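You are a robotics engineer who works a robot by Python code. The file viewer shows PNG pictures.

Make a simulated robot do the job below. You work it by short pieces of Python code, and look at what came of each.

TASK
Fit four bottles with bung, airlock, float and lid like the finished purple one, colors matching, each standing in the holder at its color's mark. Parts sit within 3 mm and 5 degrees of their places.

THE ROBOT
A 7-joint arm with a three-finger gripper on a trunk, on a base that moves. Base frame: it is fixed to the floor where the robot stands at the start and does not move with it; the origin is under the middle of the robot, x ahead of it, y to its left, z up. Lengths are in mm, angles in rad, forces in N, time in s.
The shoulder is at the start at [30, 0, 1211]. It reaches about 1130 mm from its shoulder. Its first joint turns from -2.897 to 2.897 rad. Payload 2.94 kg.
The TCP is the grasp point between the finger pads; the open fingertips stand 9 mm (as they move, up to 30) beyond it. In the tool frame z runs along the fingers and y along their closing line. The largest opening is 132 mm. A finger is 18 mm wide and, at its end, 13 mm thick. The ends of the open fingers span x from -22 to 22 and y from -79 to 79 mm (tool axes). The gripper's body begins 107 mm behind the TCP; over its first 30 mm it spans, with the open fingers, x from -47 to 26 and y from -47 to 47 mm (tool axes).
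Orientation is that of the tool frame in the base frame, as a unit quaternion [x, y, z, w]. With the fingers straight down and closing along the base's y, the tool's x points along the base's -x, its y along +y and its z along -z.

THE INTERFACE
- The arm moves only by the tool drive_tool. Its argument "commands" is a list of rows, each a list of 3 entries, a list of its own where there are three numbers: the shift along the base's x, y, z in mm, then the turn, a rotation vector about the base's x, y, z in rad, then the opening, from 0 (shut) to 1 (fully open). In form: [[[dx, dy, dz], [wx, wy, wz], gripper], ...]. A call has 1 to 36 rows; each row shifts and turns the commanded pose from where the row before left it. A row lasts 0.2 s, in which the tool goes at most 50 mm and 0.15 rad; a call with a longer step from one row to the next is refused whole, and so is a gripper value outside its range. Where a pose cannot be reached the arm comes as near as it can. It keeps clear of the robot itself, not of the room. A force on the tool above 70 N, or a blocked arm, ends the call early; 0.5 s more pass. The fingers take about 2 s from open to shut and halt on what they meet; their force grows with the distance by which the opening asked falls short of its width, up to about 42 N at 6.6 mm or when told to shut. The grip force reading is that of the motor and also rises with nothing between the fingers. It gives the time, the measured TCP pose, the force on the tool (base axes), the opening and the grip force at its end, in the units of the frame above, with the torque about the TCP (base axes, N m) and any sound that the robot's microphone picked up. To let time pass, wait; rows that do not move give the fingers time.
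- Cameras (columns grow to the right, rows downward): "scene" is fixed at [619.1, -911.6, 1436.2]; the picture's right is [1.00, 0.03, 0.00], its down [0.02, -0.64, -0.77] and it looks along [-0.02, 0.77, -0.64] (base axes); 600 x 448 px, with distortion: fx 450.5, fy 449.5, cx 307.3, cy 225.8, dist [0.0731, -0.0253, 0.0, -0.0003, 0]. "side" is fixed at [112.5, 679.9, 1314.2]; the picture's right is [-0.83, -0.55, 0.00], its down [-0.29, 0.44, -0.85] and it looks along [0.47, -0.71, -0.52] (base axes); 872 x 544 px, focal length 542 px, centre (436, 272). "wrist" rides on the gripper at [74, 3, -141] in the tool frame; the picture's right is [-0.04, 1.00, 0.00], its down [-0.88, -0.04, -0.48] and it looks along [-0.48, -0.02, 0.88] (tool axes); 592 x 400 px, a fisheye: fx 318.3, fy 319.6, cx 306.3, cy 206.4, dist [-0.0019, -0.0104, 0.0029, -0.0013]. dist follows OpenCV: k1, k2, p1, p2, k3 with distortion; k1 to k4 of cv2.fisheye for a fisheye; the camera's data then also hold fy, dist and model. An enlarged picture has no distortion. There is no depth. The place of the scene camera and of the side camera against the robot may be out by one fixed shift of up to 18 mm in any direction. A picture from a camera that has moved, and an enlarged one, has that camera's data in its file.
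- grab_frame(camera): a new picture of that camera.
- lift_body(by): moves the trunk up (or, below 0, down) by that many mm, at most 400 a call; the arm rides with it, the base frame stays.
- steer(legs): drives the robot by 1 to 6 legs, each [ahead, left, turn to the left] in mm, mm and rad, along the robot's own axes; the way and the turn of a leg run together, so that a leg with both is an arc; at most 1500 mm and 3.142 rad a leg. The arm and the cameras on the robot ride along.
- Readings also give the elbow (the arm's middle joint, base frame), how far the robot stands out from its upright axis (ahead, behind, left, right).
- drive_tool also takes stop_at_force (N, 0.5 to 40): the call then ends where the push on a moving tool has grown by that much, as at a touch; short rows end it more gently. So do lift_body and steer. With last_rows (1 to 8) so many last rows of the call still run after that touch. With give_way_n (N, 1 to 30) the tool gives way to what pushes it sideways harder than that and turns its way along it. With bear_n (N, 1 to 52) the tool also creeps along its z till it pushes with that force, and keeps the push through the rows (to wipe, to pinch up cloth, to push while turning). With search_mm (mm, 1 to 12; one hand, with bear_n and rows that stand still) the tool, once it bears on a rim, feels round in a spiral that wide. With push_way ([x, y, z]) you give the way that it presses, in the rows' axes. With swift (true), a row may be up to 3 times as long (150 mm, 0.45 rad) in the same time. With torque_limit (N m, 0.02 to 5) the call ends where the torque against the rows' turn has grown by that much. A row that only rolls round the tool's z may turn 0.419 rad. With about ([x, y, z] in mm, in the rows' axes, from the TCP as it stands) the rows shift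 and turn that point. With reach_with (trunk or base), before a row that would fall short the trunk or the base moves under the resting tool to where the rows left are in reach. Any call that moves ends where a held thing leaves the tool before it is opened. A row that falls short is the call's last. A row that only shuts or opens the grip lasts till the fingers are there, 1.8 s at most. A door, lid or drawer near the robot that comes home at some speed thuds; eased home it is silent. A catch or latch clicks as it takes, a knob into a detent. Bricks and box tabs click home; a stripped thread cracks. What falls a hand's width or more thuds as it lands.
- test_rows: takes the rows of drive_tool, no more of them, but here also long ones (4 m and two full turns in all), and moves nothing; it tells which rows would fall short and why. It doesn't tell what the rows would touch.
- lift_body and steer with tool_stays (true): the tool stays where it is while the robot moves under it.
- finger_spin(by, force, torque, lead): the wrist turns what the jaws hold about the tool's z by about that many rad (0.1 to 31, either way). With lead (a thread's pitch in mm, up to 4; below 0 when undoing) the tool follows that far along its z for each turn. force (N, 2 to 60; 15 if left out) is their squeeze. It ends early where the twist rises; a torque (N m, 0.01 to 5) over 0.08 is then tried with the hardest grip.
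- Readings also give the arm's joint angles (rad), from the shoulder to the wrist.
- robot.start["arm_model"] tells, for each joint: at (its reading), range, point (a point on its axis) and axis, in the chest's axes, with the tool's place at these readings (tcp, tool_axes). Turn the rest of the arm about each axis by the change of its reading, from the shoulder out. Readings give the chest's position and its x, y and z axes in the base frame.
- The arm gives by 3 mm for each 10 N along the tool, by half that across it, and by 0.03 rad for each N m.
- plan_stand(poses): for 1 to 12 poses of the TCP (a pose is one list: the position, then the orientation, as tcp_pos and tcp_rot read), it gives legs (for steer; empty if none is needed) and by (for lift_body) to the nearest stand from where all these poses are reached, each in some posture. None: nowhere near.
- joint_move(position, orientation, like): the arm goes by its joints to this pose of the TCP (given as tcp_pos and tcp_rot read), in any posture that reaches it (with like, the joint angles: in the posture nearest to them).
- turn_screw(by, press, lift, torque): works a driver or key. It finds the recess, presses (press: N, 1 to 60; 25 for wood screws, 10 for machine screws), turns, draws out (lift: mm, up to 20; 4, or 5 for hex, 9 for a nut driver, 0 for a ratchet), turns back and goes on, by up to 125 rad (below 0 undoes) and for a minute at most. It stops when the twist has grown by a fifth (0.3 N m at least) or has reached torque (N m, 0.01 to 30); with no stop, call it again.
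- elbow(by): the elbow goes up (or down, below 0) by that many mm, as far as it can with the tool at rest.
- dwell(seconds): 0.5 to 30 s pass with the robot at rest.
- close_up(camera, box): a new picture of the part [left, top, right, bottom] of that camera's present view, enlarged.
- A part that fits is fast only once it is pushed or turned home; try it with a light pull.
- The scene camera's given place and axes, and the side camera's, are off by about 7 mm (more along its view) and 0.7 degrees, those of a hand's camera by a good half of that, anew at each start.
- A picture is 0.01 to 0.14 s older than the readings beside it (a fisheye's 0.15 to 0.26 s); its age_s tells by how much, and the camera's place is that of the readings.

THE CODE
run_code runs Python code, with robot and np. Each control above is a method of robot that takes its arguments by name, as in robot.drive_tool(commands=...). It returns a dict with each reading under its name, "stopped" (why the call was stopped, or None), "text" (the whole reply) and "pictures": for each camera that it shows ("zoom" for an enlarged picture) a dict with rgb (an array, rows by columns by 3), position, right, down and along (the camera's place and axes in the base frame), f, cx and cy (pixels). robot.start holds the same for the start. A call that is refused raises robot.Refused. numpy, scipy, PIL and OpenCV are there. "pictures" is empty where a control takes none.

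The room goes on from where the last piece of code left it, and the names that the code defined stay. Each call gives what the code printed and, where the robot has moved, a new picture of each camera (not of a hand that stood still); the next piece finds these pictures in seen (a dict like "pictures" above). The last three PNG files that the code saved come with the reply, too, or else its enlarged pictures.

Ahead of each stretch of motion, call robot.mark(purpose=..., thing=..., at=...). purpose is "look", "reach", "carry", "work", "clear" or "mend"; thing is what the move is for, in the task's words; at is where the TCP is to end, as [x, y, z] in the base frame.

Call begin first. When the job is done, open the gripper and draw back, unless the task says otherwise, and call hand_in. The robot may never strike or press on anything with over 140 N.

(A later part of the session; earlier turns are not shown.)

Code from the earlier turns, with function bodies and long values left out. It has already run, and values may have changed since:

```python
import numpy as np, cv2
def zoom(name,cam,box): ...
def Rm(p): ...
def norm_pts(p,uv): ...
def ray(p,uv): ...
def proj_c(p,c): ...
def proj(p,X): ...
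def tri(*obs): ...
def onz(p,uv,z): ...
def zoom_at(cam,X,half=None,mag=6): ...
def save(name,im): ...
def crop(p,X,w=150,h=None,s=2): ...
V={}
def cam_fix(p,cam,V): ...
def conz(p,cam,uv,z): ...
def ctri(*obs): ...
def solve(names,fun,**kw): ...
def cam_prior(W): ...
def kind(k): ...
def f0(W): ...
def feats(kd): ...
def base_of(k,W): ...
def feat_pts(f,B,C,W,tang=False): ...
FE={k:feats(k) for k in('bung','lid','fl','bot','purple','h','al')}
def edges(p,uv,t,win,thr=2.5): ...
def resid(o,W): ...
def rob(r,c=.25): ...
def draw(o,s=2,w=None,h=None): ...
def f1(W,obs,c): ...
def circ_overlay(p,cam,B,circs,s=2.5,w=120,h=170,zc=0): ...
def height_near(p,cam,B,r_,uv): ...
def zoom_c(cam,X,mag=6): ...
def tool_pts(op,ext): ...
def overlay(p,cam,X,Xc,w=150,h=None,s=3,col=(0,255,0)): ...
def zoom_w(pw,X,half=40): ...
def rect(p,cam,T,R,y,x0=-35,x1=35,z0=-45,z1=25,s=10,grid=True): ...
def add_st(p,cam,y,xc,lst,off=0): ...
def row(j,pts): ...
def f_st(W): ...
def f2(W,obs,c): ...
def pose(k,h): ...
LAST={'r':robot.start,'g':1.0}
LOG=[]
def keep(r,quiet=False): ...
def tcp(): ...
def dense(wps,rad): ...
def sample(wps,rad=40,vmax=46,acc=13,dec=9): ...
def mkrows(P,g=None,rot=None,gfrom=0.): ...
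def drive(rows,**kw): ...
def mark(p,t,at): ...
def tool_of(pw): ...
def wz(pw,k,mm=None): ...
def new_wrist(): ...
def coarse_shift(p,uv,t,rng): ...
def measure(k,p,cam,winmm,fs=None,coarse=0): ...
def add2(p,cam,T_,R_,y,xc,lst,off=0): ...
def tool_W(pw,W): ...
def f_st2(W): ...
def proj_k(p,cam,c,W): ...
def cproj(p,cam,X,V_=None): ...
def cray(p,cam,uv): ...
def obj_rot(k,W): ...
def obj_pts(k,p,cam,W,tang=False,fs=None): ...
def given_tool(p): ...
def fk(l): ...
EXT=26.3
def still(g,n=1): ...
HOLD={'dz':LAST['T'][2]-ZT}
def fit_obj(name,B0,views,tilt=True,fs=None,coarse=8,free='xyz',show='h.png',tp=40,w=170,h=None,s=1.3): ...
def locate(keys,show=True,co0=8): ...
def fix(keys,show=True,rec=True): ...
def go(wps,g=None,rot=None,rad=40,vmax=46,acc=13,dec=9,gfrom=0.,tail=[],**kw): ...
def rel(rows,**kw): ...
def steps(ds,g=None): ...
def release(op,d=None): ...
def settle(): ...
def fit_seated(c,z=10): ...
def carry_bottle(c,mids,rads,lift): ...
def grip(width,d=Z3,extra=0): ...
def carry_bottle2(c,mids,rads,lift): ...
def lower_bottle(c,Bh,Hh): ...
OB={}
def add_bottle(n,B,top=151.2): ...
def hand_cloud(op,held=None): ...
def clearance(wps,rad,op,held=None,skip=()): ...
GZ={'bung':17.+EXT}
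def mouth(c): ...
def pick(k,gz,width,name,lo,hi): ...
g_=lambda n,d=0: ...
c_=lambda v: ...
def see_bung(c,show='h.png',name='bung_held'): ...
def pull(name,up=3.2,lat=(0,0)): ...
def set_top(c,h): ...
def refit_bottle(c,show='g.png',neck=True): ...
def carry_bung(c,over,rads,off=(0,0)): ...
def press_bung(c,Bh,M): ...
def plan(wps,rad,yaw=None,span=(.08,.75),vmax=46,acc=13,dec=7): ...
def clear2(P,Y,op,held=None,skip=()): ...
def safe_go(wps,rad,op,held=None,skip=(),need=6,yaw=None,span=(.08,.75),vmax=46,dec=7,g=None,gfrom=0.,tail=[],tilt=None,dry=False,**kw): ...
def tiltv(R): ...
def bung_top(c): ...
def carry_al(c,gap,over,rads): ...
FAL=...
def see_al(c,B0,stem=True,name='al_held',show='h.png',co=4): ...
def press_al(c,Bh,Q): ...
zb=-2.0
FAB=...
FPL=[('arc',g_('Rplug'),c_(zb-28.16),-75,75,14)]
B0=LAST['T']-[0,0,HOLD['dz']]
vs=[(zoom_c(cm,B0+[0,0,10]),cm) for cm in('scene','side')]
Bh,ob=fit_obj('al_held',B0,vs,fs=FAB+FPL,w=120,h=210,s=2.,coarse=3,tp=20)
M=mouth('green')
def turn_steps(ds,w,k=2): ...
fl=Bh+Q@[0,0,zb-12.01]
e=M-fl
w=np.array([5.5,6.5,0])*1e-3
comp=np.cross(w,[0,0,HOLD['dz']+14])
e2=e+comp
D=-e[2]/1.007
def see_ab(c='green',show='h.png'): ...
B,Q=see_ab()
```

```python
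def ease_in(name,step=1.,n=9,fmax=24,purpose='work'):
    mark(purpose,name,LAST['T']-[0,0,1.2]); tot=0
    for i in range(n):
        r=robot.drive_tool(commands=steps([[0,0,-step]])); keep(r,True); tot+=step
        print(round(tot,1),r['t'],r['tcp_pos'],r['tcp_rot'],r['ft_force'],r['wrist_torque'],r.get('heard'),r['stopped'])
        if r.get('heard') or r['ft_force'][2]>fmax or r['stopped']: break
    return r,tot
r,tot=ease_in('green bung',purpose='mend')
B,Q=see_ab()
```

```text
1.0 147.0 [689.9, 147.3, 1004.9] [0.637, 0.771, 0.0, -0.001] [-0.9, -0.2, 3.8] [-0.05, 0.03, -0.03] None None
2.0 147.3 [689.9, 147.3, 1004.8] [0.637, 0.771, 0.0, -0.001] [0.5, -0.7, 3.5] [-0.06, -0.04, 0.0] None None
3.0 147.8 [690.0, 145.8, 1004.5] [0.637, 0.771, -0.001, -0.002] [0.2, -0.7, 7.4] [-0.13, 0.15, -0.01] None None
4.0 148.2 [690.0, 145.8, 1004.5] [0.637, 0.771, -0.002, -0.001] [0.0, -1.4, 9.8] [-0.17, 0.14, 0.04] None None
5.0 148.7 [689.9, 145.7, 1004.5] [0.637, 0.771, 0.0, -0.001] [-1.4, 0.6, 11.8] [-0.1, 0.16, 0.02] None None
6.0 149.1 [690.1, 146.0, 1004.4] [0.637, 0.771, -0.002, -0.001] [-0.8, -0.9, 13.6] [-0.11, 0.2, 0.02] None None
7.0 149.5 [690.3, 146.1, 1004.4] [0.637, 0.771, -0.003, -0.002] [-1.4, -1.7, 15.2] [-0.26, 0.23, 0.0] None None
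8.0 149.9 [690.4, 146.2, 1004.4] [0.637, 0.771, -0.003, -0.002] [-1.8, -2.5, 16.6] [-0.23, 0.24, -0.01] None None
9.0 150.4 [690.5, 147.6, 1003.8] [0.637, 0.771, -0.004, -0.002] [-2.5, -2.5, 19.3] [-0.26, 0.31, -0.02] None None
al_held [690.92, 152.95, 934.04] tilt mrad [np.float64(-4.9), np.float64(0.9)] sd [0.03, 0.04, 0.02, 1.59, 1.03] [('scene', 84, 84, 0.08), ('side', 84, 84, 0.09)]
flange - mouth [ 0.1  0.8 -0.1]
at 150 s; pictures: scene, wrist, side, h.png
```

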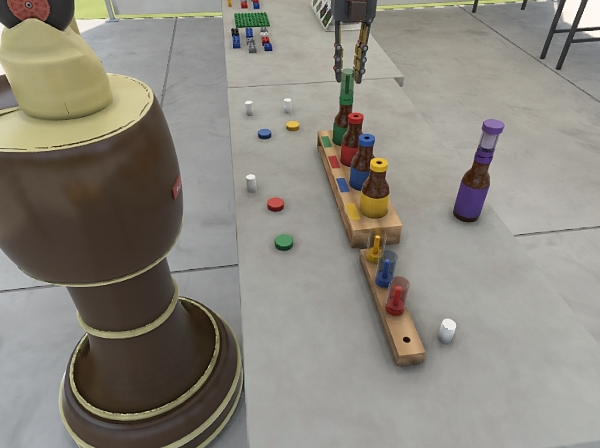

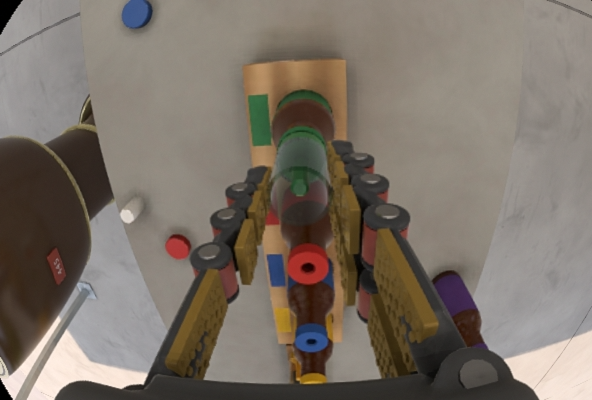

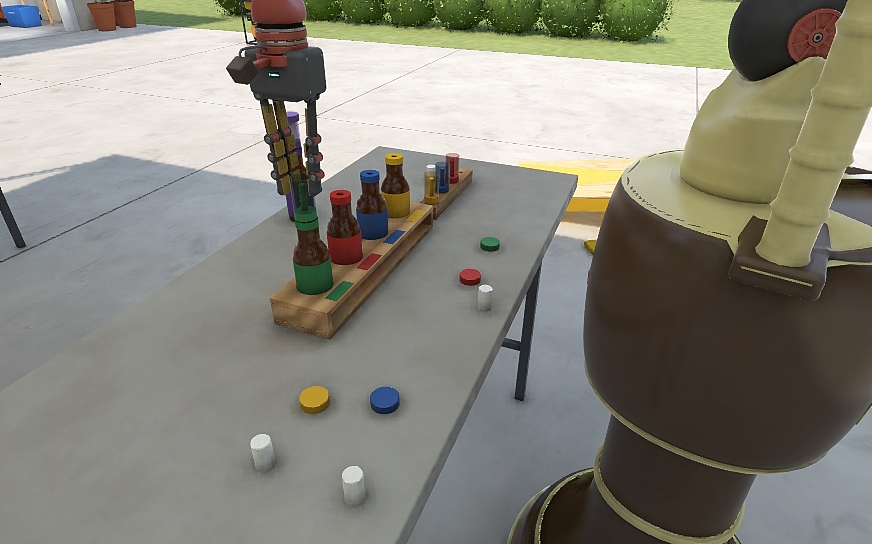

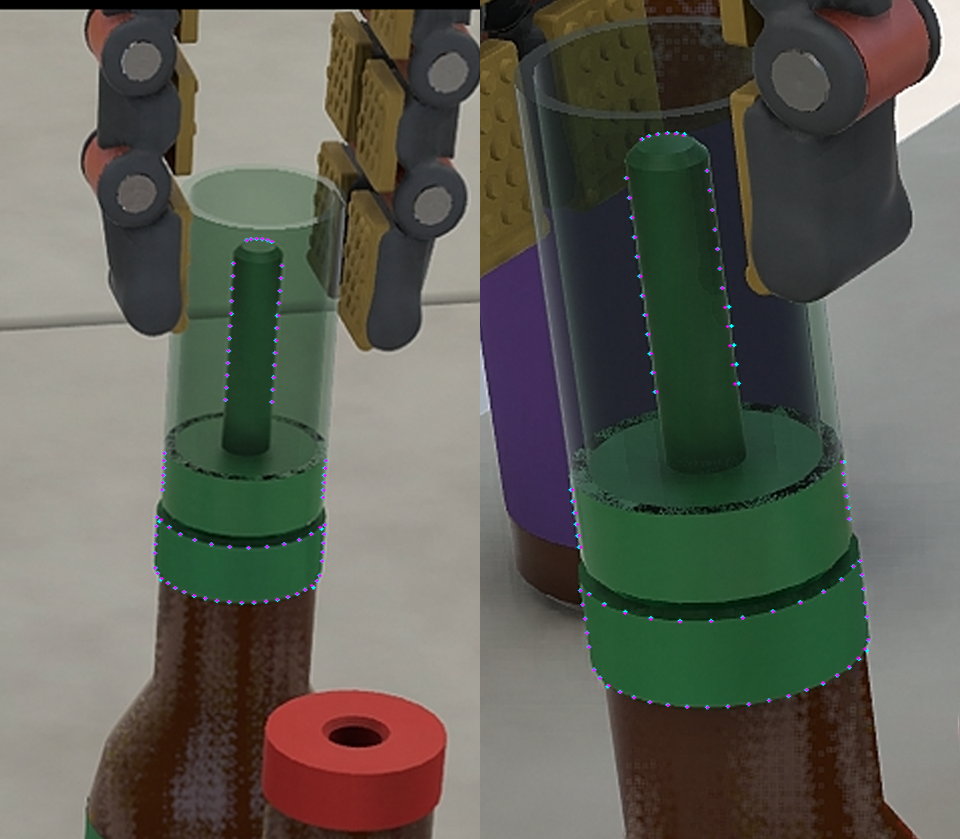

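```python
mark('mend','green bung',LAST['T']-[0,0,.3])
for i in range(4):
    F=LAST['r']['ft_force']; lat=np.clip(np.array(F[:2])*.2-[.1,.07],-.6,.6)
    r=robot.drive_tool(commands=steps([[lat[0],lat[1],-1.2]])+still(LAST['g'],2)); keep(r,True); tot+=1.2
    print(round(tot,1),r['t'],r['tcp_pos'],r['tcp_rot'],r['ft_force'],r['mean force'],r['wrist_torque'],r.get('heard'),r['stopped'])
    if r.get('heard') or r['ft_force'][2]>28 or r['stopped']: break
B,Q=see_ab()
```

```text
10.2 151.1 [690.4, 147.3, 1003.8] [0.637, 0.771, -0.003, -0.002] [-2.2, -1.3, 21.2] [-2.47, -1.48, 20.37] [-0.19, 0.3, 0.01] None None
11.4 151.8 [690.4, 147.2, 1003.8] [0.637, 0.771, -0.003, -0.002] [-2.8, -2.1, 22.4] [-2.2, -1.22, 22.16] [-0.22, 0.31, 0.01] None None
12.6 152.6 [690.4, 147.1, 1003.8] [0.637, 0.771, -0.002, -0.003] [-2.7, 0.6, 26.5] [-2.99, -0.97, 24.81] [-0.12, 0.39, -0.02] None None
13.8 153.3 [690.3, 147.1, 1003.8] [0.637, 0.771, -0.002, -0.002] [-2.4, -0.8, 28.4] [-1.89, -1.0, 27.96] [-0.18, 0.33, -0.01] None None
al_held [690.98, 152.83, 933.99] tilt mrad [np.float64(-3.2), np.float64(-1.5)] sd [0.03, 0.04, 0.02, 1.59, 1.04] [('scene', 84, 84, 0.07), ('side', 84, 84, 0.09)]
flange - mouth [ 0.2  0.7 -0.1]
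at 153 s; pictures: scene, wrist, side, h.png
```

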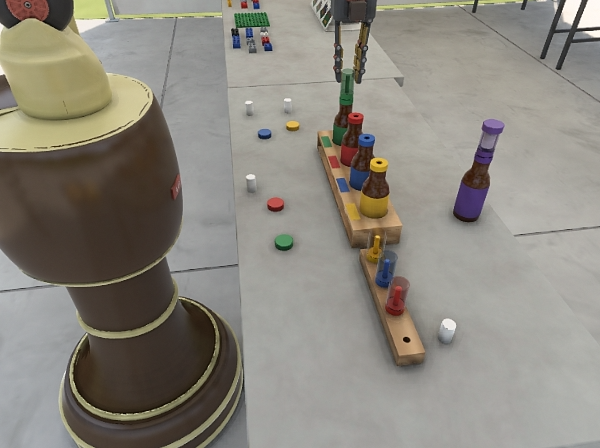

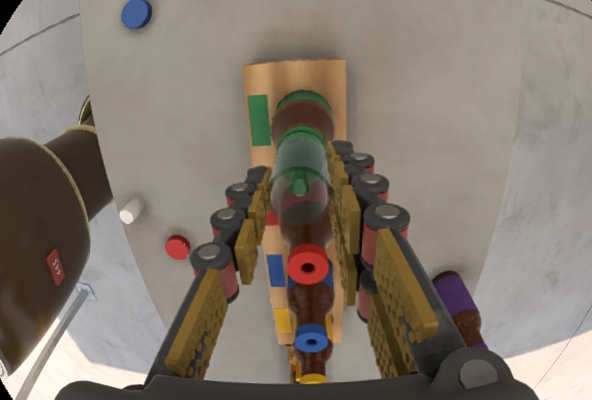

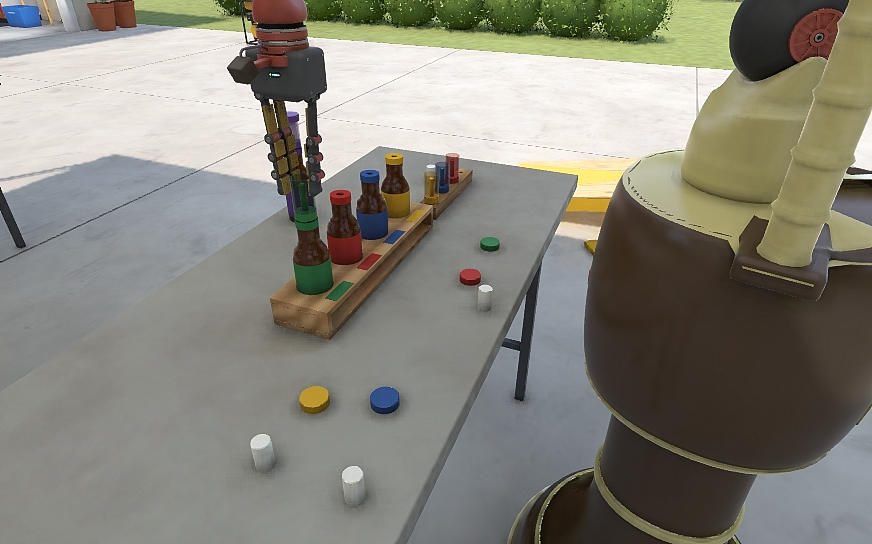

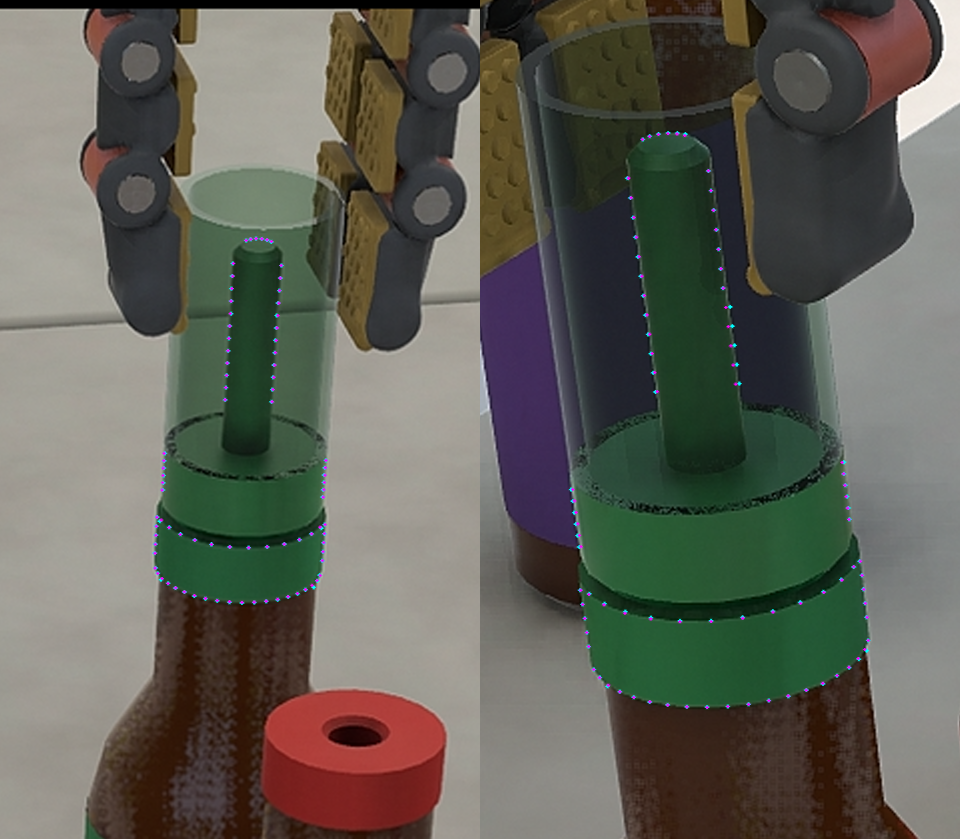

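```python
mark('mend','green bung',LAST['T']+[0,0,3])
r=rel(steps([[.5,.3,4],[.6,.4,4.5],[.6,.4,4.5],[0,0,2.6]])+still(LAST['g'],3)); print(r['text'])
B,Q=see_ab()
print([ (l['t'],l['heard']) for l in LOG if 'heard' in l])
```

```text
t 154.8 tcp [688.4, 147.5, 1006.4] [0.637, 0.771, -0.001, -0.002] F [0.9, -0.1, -0.4] M [-0.01, -0.02, -0.01] op 31.5 gf 41.5 stopped None [('mean force', [0.33, -0.12, -0.17]), ("joints allow a turn about the tool's z of", [1.047, -4.712])]
t: 154.8
tcp_pos: [688.4, 147.5, 1006.4]
tcp_rot: [0.637, 0.771, -0.001, -0.002]
ft_force: [0.9, -0.1, -0.4]
mean force: [0.33, -0.12, -0.17]
wrist_torque: [-0.01, -0.02, -0.01]
opening: 31.5
gripper_force: 41.5
joint angles: [-0.447, 0.335, 0.534, 1.47, 0.007, 0.801, 1.824]
elbow: [389.0, 2.9, 1535.8]
joints allow a turn about the tool's z of: [1.047, -4.712]
trunk travel left (down, up): [-275.0, 265.0]
robot x, y, heading: [117.8, -117.3, -0.007]
stands out: [639.0, 270.0, 358.0, 270.0]
chest position: [121.2, -111.3, 1210.1]
chest axes: [[1.0, -0.0014, -0.0048], [0.0014, 1.0, -0.0029], [0.0048, 0.0029, 1.0]]
al_held [689.62, 152.46, 936.27] tilt mrad [np.float64(-1.5), np.float64(-2.7)] sd [0.03, 0.04, 0.03, 1.62, 1.06] [('scene', 84, 84, 0.1), ('side', 84, 84, 0.09)]
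flange - mouth [-1.1  0.3  2.1]
[(75.7, 'snap'), (90.2, 'snap'), (105.3, 'snap'), (123.3, 'snap'), (142.2, 'snap, pop')]
at 155 s; pictures: scene, wrist, side, h.png
```

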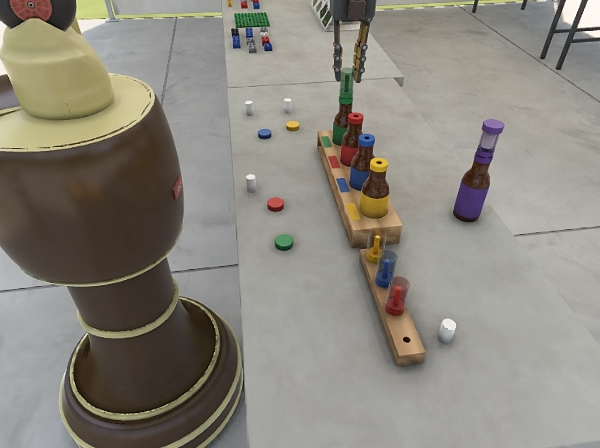

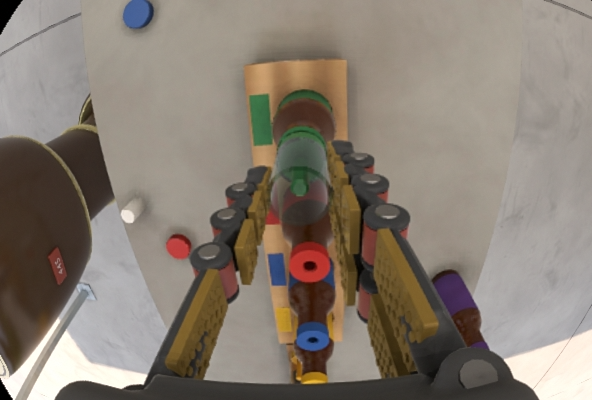

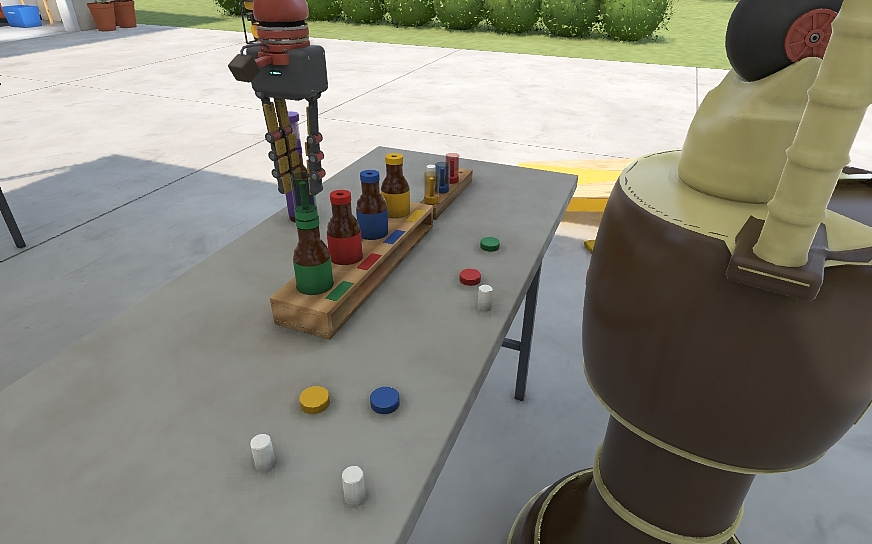

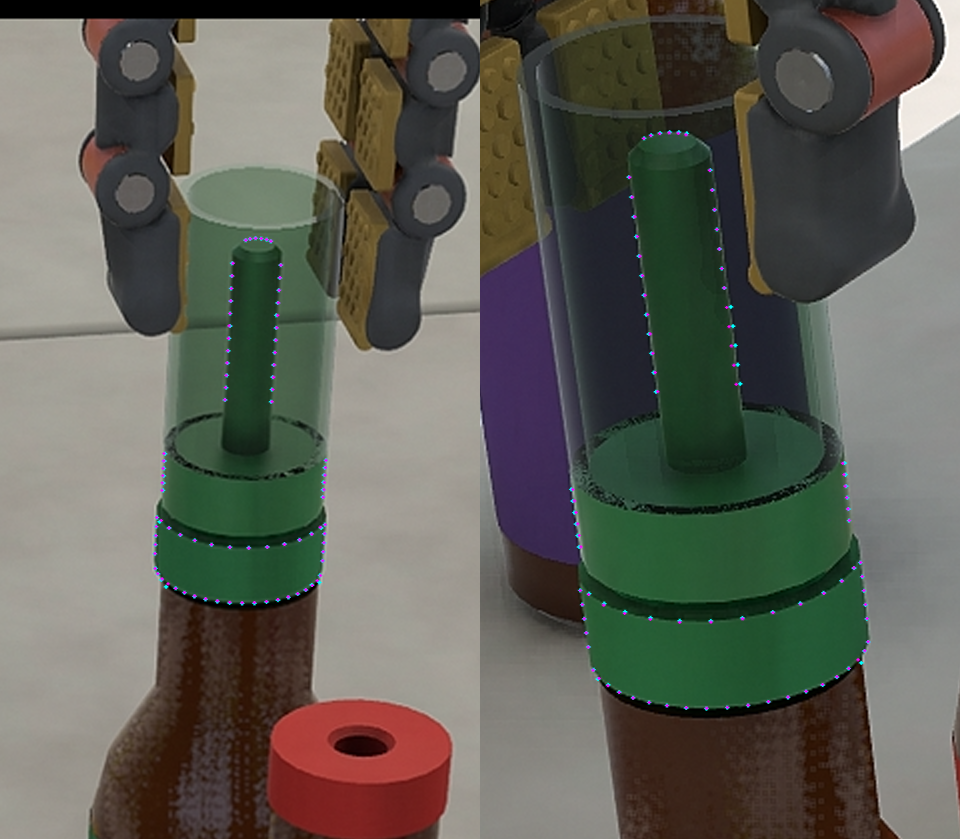

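```python
LAST['T']=B+Q@[0,0,HOLD['dz']]
M=mouth('green')
mark('mend','green bung',M+[0,0,GZ['bung']-16.15+.5])
release(52,[.9,-.2,-1.8])
goal=M+[0,0,GZ['bung']-16.15+1.2]
r=go([goal],dec=6,tail=still(LAST['g'],2))
B,Q=see_ab()
settle()
pw,T,R,ob=fix(['lid_blue','lid_red','fl3','bung_yellow'][:3],show=False)
zw=zoom_w(pw,M+[0,0,30],70); zw['_id']=pw['_id']
save('g.png',zw['rgb'])
print(goal-T)
```

```text
t 155.9 tcp [689.1, 146.1, 1003.1] [0.637, 0.771, -0.002, -0.002] F [-0.1, 0.4, 0.2] M [0.01, 0.02, 0.01] op 52.2 gf 0.0 stopped None [("joints allow a turn about the tool's z of", [1.047, -4.712])]
t 157.6 tcp [692.5, 148.2, 950.5] [0.637, 0.771, -0.002, -0.002] F [-1.3, -0.2, -0.2] M [0.05, 0.0, 0.01] op 52.2 gf 0.1 stopped None [('mean force', [0.2, 0.22, -0.02]), ("joints allow a turn about the tool's z of", [1.047, -4.712])]
al_held [690.66, 152.34, 935.47] tilt mrad [np.float64(-3.2), np.float64(0.9)] sd [0.03, 0.04, 0.02, 1.85, 0.99] [('scene', 84, 84, 0.05), ('side', 84, 84, 0.11)]
flange - mouth [-0.2  0.2  1.3]
hand [691.03, 153.43, 948.04] tilt [-1.4  1.7  1.9] | true-read [-1.57, 5.33, -2.36] sd [0.41, 0.51, 0.47] [('lid_blue', 46, 0.1), ('lid_red', 25, 0.06), ('fl3', 36, 0.07)]
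   true - expected [0.22, 1.31, -0.44]
[-0.2 -1.3  0.4]
at 158 s; pictures: scene, wrist, side, h.png, g.png
```

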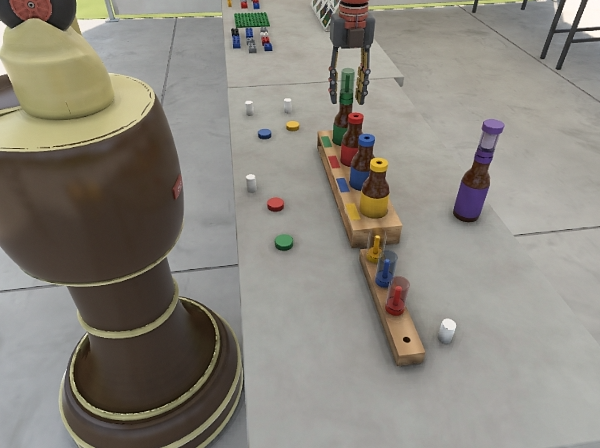

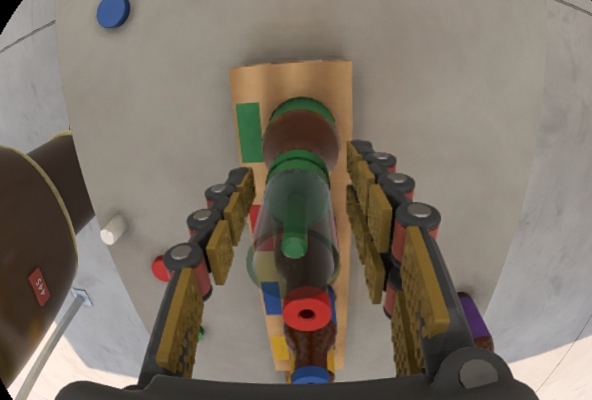

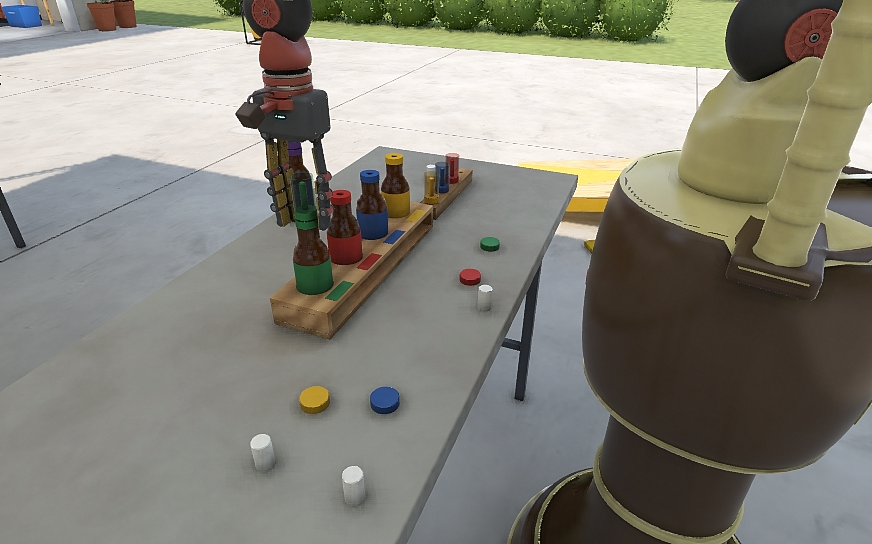

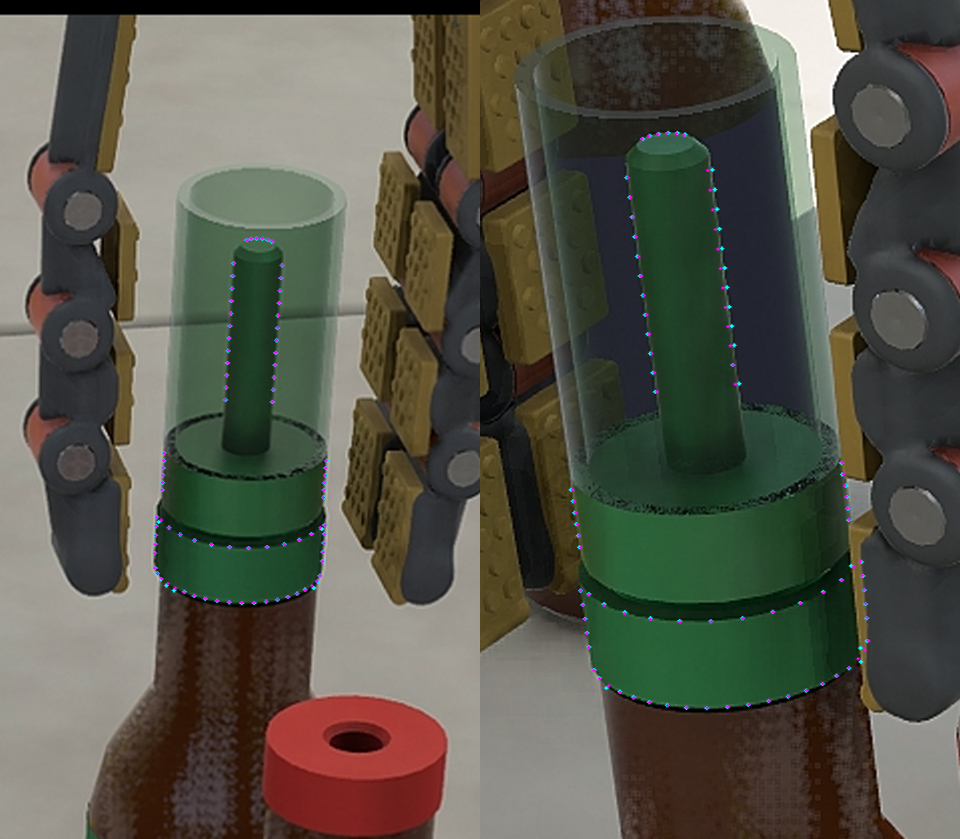

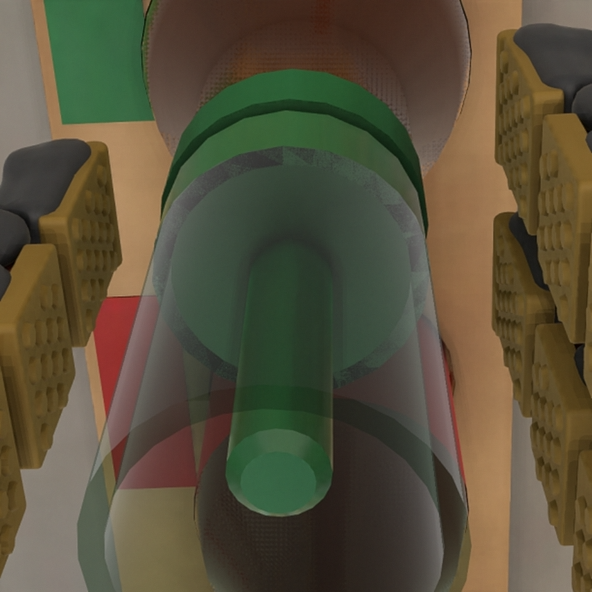

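```python
fl=B+Q@[0,0,zb-12.01]
d=fl+[0,0,1.2+EXT]-LAST['T']; print(d)
mark('mend','green bung',LAST['T']+d)
r=rel(steps([d])+still(26/132,2))
HOLD['dz']=1.2+EXT-14.01
mark('mend','green bung',LAST['T']+[0,0,40])
r=go([LAST['T']+[0,0,40]],tail=still(LAST['g'],3))
def see_abh(show='h.png'):
    B0=LAST['T']-[0,0,HOLD['dz']]
    vs=[(zoom_c(cm,B0+[0,0,10]),cm) for cm in('scene','side')]
    B,ob=fit_obj('al_held',B0,vs,fs=FAB+FPL,w=120,h=210,s=2.,coarse=3,tp=20,show=show); return B,obj_rot('al_held',V)
B,Q=see_abh()
refit_bottle('green',None); M=mouth('green'); print('flange - mouth',B+Q@[0,0,zb-12.01]-M)
```

```text
[-0.4 -1.1  0.9]
t 159.8 tcp [691.3, 145.1, 952.0] [0.638, 0.77, -0.003, -0.002] F [-0.5, 0.4, -0.1] M [-0.02, -0.01, -0.01] op 32.9 gf 40.6 stopped None [('mean force', [-0.25, -0.14, 0.02]), ("joints allow a turn about the tool's z of", [1.047, -4.712])]
t 161.3 tcp [691.5, 145.2, 990.7] [0.638, 0.77, -0.003, -0.002] F [-1.1, -0.1, -0.8] M [-0.01, 0.02, 0.04] op 32.9 gf 40.4 stopped None [('mean force', [0.15, -0.08, -0.41]), ("joints allow a turn about the tool's z of", [1.047, -4.712])]
al_held [690.75, 151.84, 975.23] tilt mrad [np.float64(-0.5), np.float64(-0.8)] sd [0.03, 0.04, 0.02, 1.64, 1.13] [('scene', 88, 98, 0.1), ('side', 81, 98, 0.06)]
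bot_sgreen [691.01, 152.36, 768.98] tilt mrad [np.float64(0.7), np.float64(-0.4)] sd [0.09, 0.12, 0.04, 1.08, 0.84] [('scene', 43, 48, 0.08), ('side', 48, 48, 0.03)]
from hole [ 0.  -0.2 10.1]
flange - mouth [-0.2 -0.4 41.1]
at 161 s; pictures: scene, wrist, side, h.png
```

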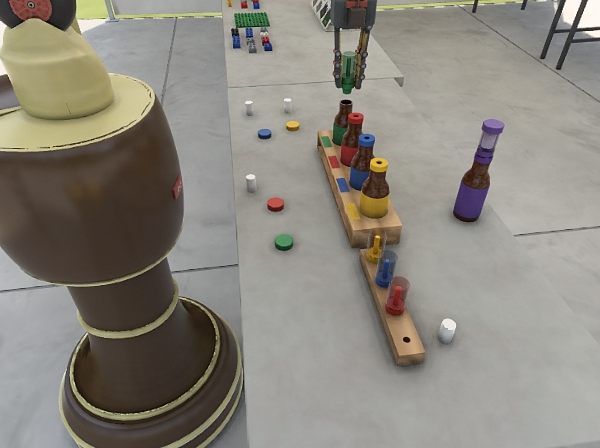

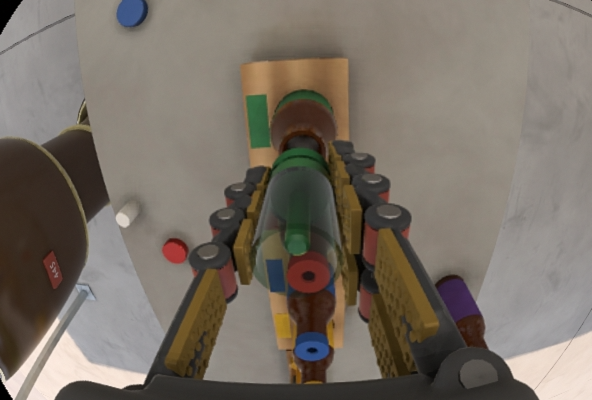

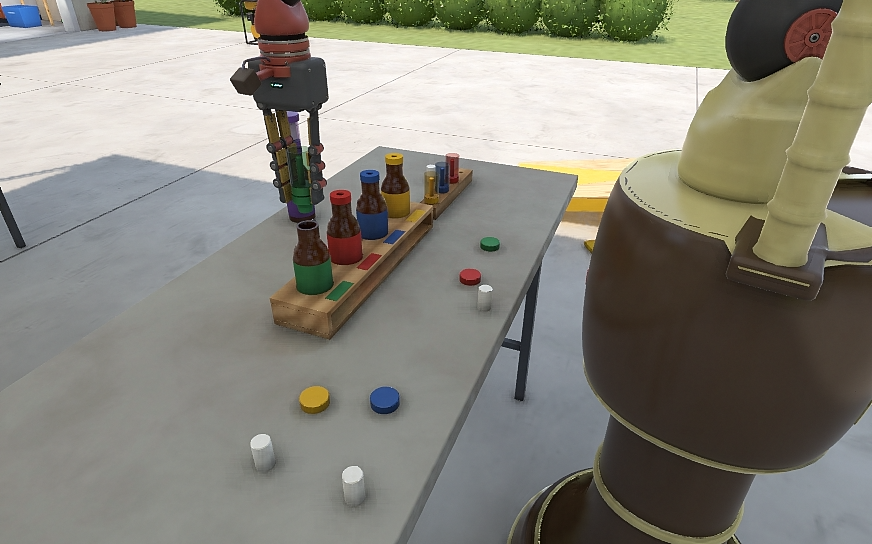

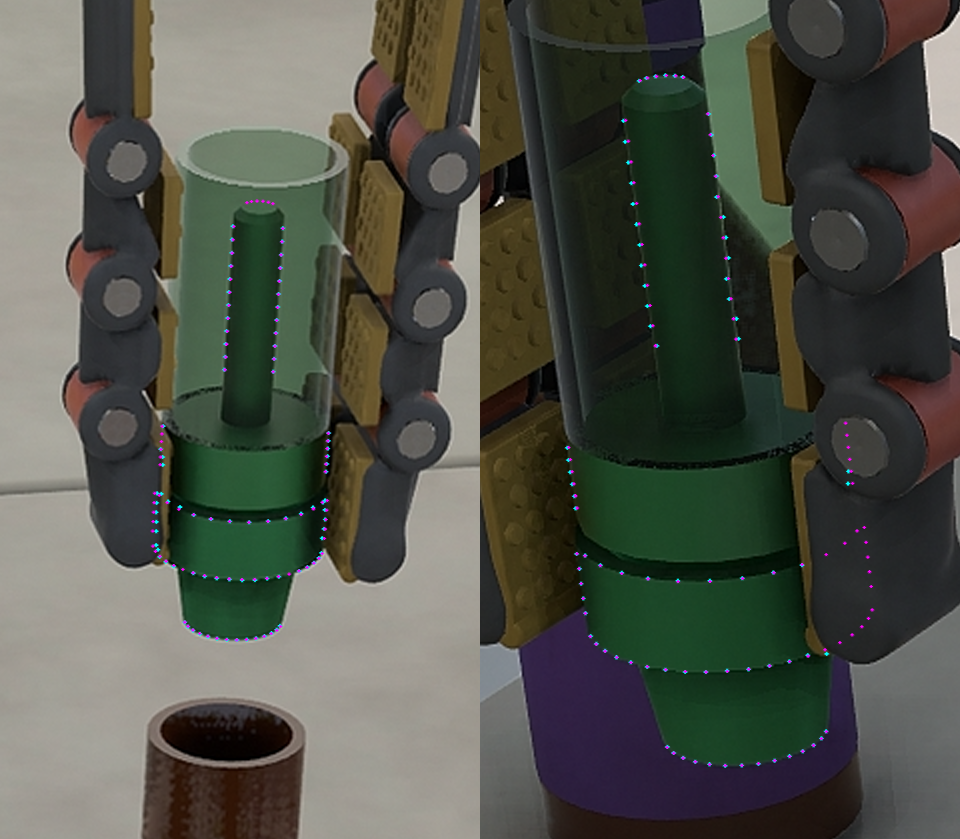

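```python
LAST['T']=B+Q@[0,0,HOLD['dz']]
e=M-(B+Q@[0,0,zb-12.01])
mark('mend','green bung',LAST['T']+e)
r=go([LAST['T']+e*[1,1,.5],LAST['T']+e],rad=8,vmax=10,dec=3)
r,tot=ease_in('green bung',step=1.3,n=10,fmax=26,purpose='mend')
B,Q=see_ab()
```

```text
t 163.2 tcp [691.3, 144.6, 950.7] [0.638, 0.77, -0.002, -0.002] F [-0.6, 0.7, 1.3] M [0.04, -0.03, 0.01] op 32.9 gf 40.5 stopped None [("joints allow a turn about the tool's z of", [1.047, -4.712])]
1.3 163.6 [691.4, 144.7, 950.3] [0.638, 0.77, -0.002, -0.002] [-0.8, 1.0, 3.4] [0.03, -0.04, -0.01] snap None
al_held [691.45, 151.69, 935.08] tilt mrad [np.float64(-7.0), np.float64(-3.6)] sd [0.05, 0.05, 0.03, 1.88, 1.44] [('scene', 83, 84, 0.09), ('side', 67, 84, 0.06)]
flange - mouth [ 0.5 -0.7  0.9]
at 164 s; pictures: scene, wrist, side, h.png
```

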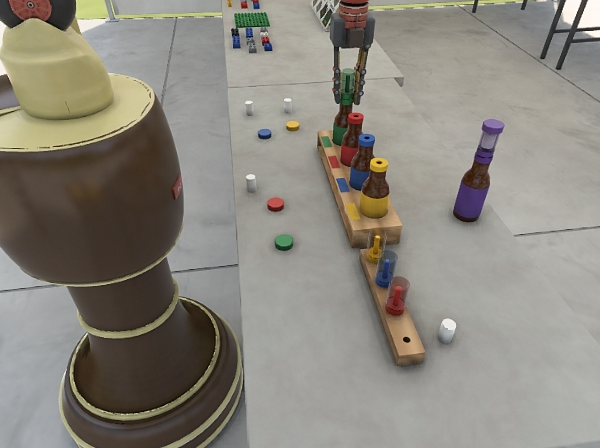

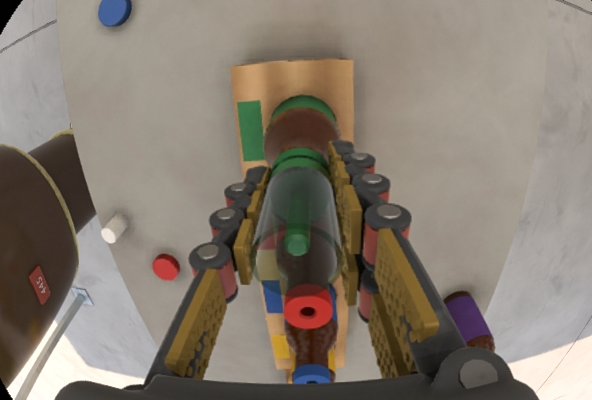

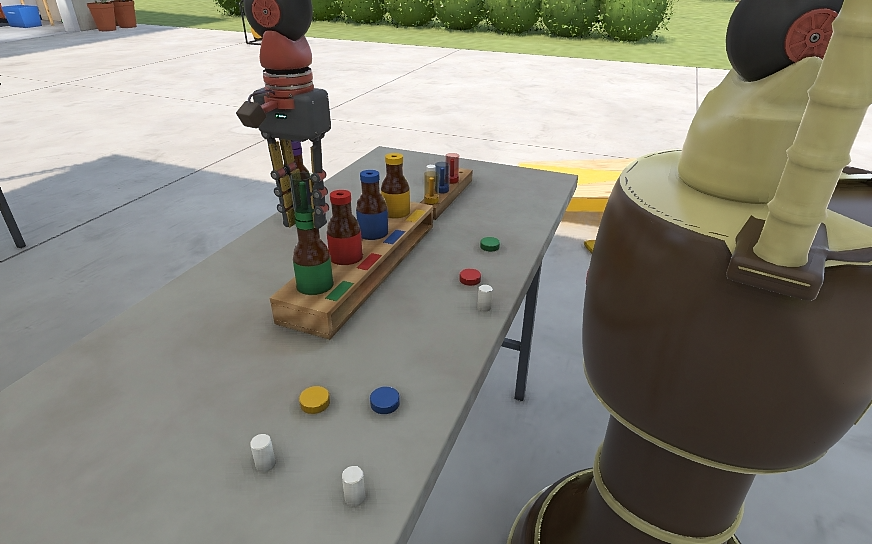

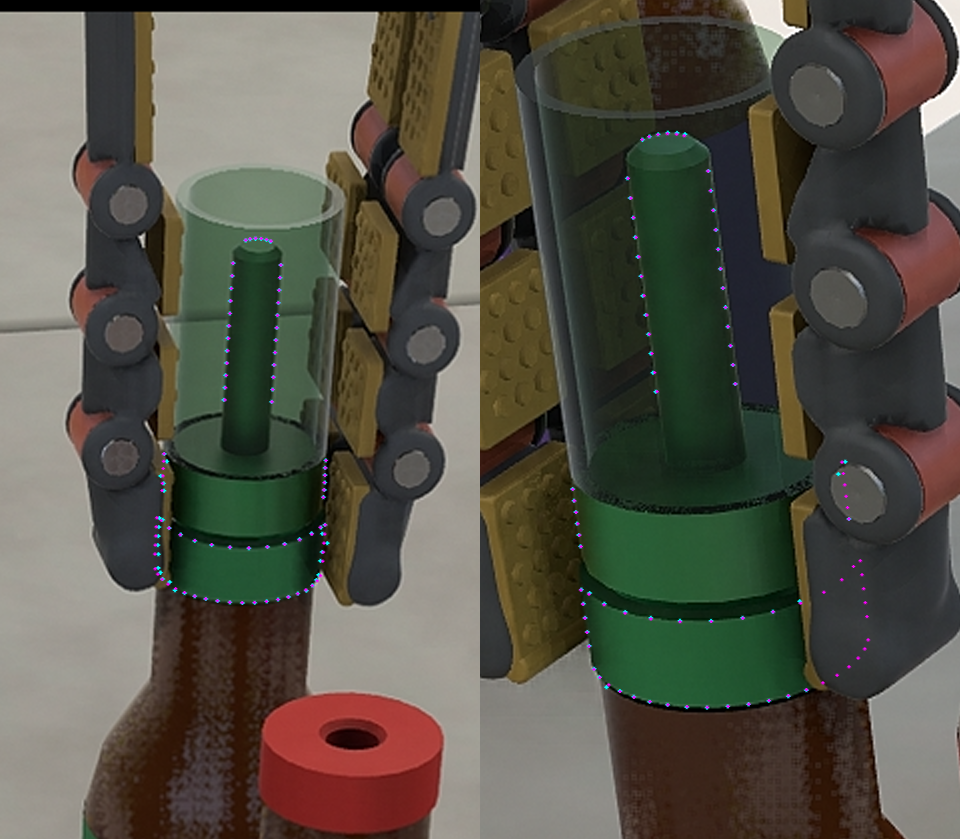

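```python
mark('mend','green bung',LAST['T']-[0,0,.5])
r=rel(steps([[0,0,-1.]])+still(LAST['g'],2))
B,Q=see_ab(show=None)
LAST['T']=B+Q@[0,0,HOLD['dz']]
mark('mend','green bung',LAST['T']+[0,0,3])
r=rel(steps([[0,0,2.5],[0,0,2.8]])+still(LAST['g'],3))
B,Q=see_ab()
refit_bottle('green',None); print('flange - mouth now',B+Q@[0,0,zb-12.01]-mouth('green'))
```

```text
t 164.2 tcp [690.9, 145.1, 951.0] [0.638, 0.77, -0.003, -0.003] F [-1.7, 1.3, 6.8] M [0.02, 0.1, -0.02] op 32.9 gf 40.4 stopped None [('mean force', [-1.02, 0.72, 5.49]), ("joints allow a turn about the tool's z of", [1.047, -4.712])]
al_held [691.4, 152.11, 934.23] tilt mrad [np.float64(-7.2), np.float64(-3.0)] sd [0.05, 0.06, 0.03, 1.92, 1.51] [('scene', 80, 84, 0.08), ('side', 65, 84, 0.08)]
flange - mouth [ 0.5 -0.2  0.1]
t 165.3 tcp [690.2, 146.7, 950.6] [0.638, 0.77, -0.003, -0.002] F [-0.4, 0.3, -3.1] M [-0.03, -0.03, 0.01] op 32.9 gf 40.4 stopped None [('mean force', [0.07, -0.08, -3.17]), ("joints allow a turn about the tool's z of", [1.047, -4.712])]
al_held [690.76, 151.24, 935.8] tilt mrad [np.float64(-8.4), np.float64(-3.9)] sd [0.05, 0.05, 0.03, 1.9, 1.47] [('scene', 82, 84, 0.09), ('side', 66, 84, 0.08)]
flange - mouth [-0.1 -1.1  1.7]
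bot_sgreen [690.53, 151.28, 770.54] tilt mrad [np.float64(-0.2), np.float64(-0.6)] sd [0.1, 0.13, 0.04, 1.18, 0.96] [('scene', 46, 48, 0.1), ('side', 46, 48, 0.03)]
from hole [-0.5 -1.3 11.6]
flange - mouth now [ 0.4 -0.2  0.1]
at 165 s; pictures: scene, wrist, side, h.png
```

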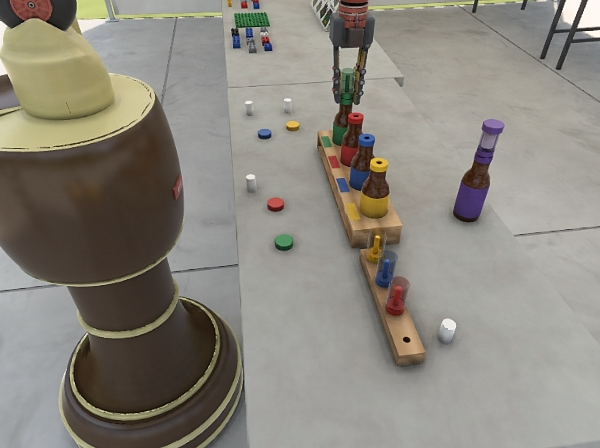

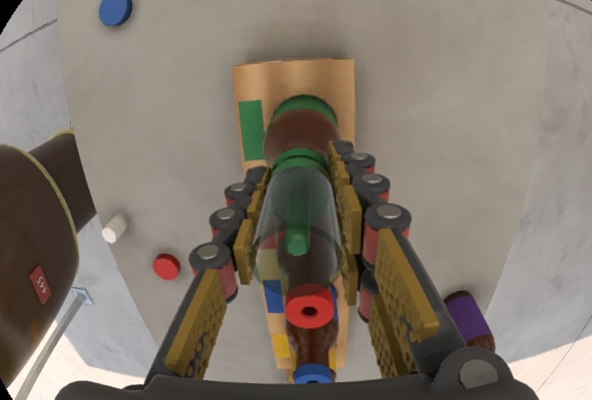

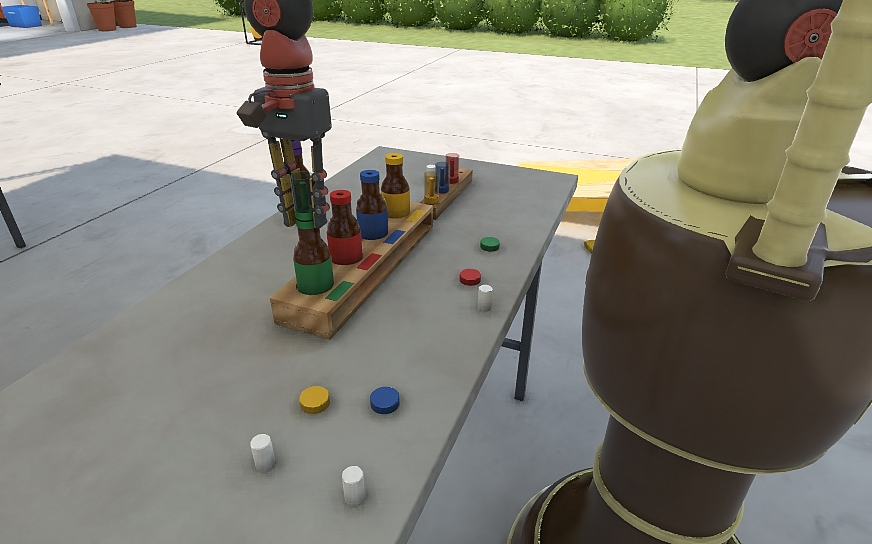

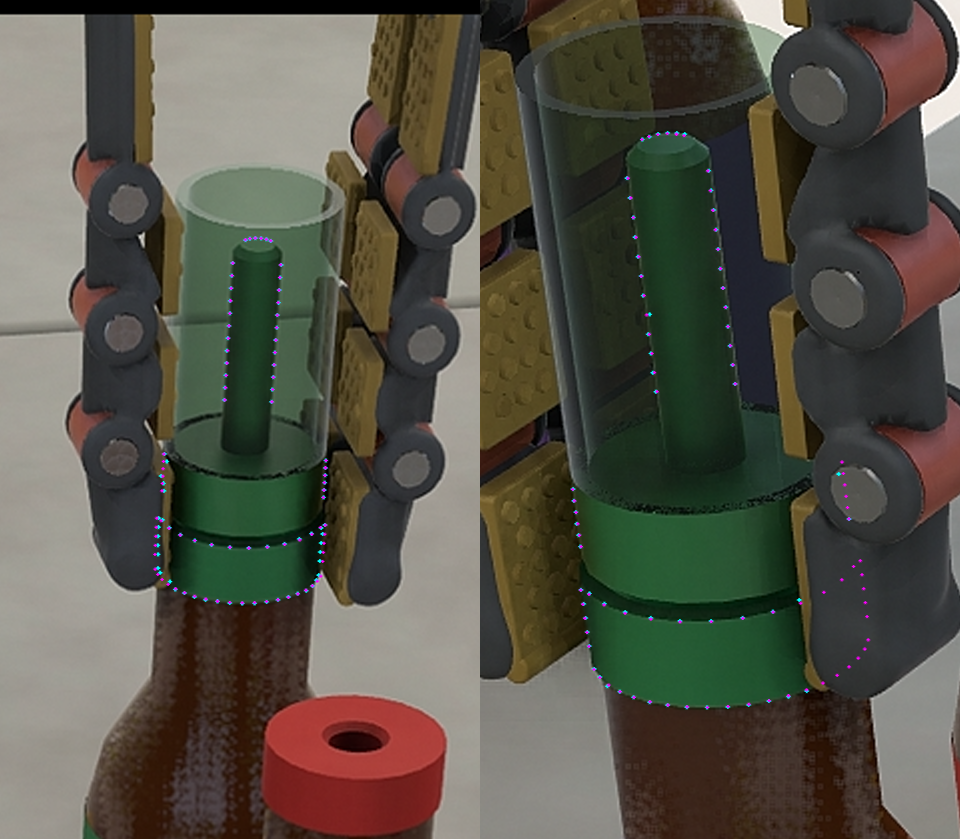

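```python
LAST['T']=B+Q@[0,0,HOLD['dz']]
mark('clear','green airlock',LAST['T']+[0,0,70])
release(56,[.3,.8,-2.2]); set_top('green',230.5); OB['Bgreen'][2]=OB['Bgreen'][2][:2]+(17.5,)+OB['Bgreen'][2][3:]
B=base_of('al_red',V); goal=B+[0,0,GZ['al']+3]
mark('reach','red airlock',goal)
a=LAST['T']+[0,0,75]
r=safe_go([a,np.r_[goal[:2],a[2]-35],goal],[(40,50),(110,80)],56)
settle()
V['R_ali']=14.2
FE['al']=[FE['al'][0],FE['al'][2],('arc',g_('R_al'),g_('H_al'),-180,180,30),('arc',g_('R_ali'),g_('H_al'),-180,180,20),('arc',g_('R_pipe',-1.5),g_('Z_pipe'),130,230,5)]
pw,T,R,ob=fix(['al_red','al_blue','fl4'])
print(goal-T)
```

```text
t 166.6 tcp [691.4, 146.0, 950.9] [0.638, 0.77, 0.0, -0.006] F [0.4, -0.1, -0.4] M [0.01, 0.03, 0.01] op 55.6 gf 0.1 stopped None [("joints allow a turn about the tool's z of", [1.047, -4.712])]
rows 21 clearance [('Bgreen', 9.3), ('al_red', 11.3), ('al_blue', 33.9), ('Byellow', 42.0)]
t 171.7 tcp [767.4, -401.2, 867.1] [0.638, 0.77, 0.0, -0.003] F [0.5, 0.2, -0.3] M [0.0, 0.02, -0.02] op 55.6 gf 0.0 stopped None [("joints allow a turn about the tool's z of", [1.92, -3.84])]
hand [768.99, -400.19, 863.19] tilt [1.4 9.4 0.8] | true-read [1.79, 1.21, -4.01] sd [0.14, 0.17, 0.11] [('al_red', 79, 0.17), ('al_blue', 82, 0.16), ('fl4', 12, 0.12)]
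   true - expected [1.01, -0.68, 1.24]
[-1.   0.7 -1.2]
at 172 s; pictures: scene, wrist, side, w.png
```

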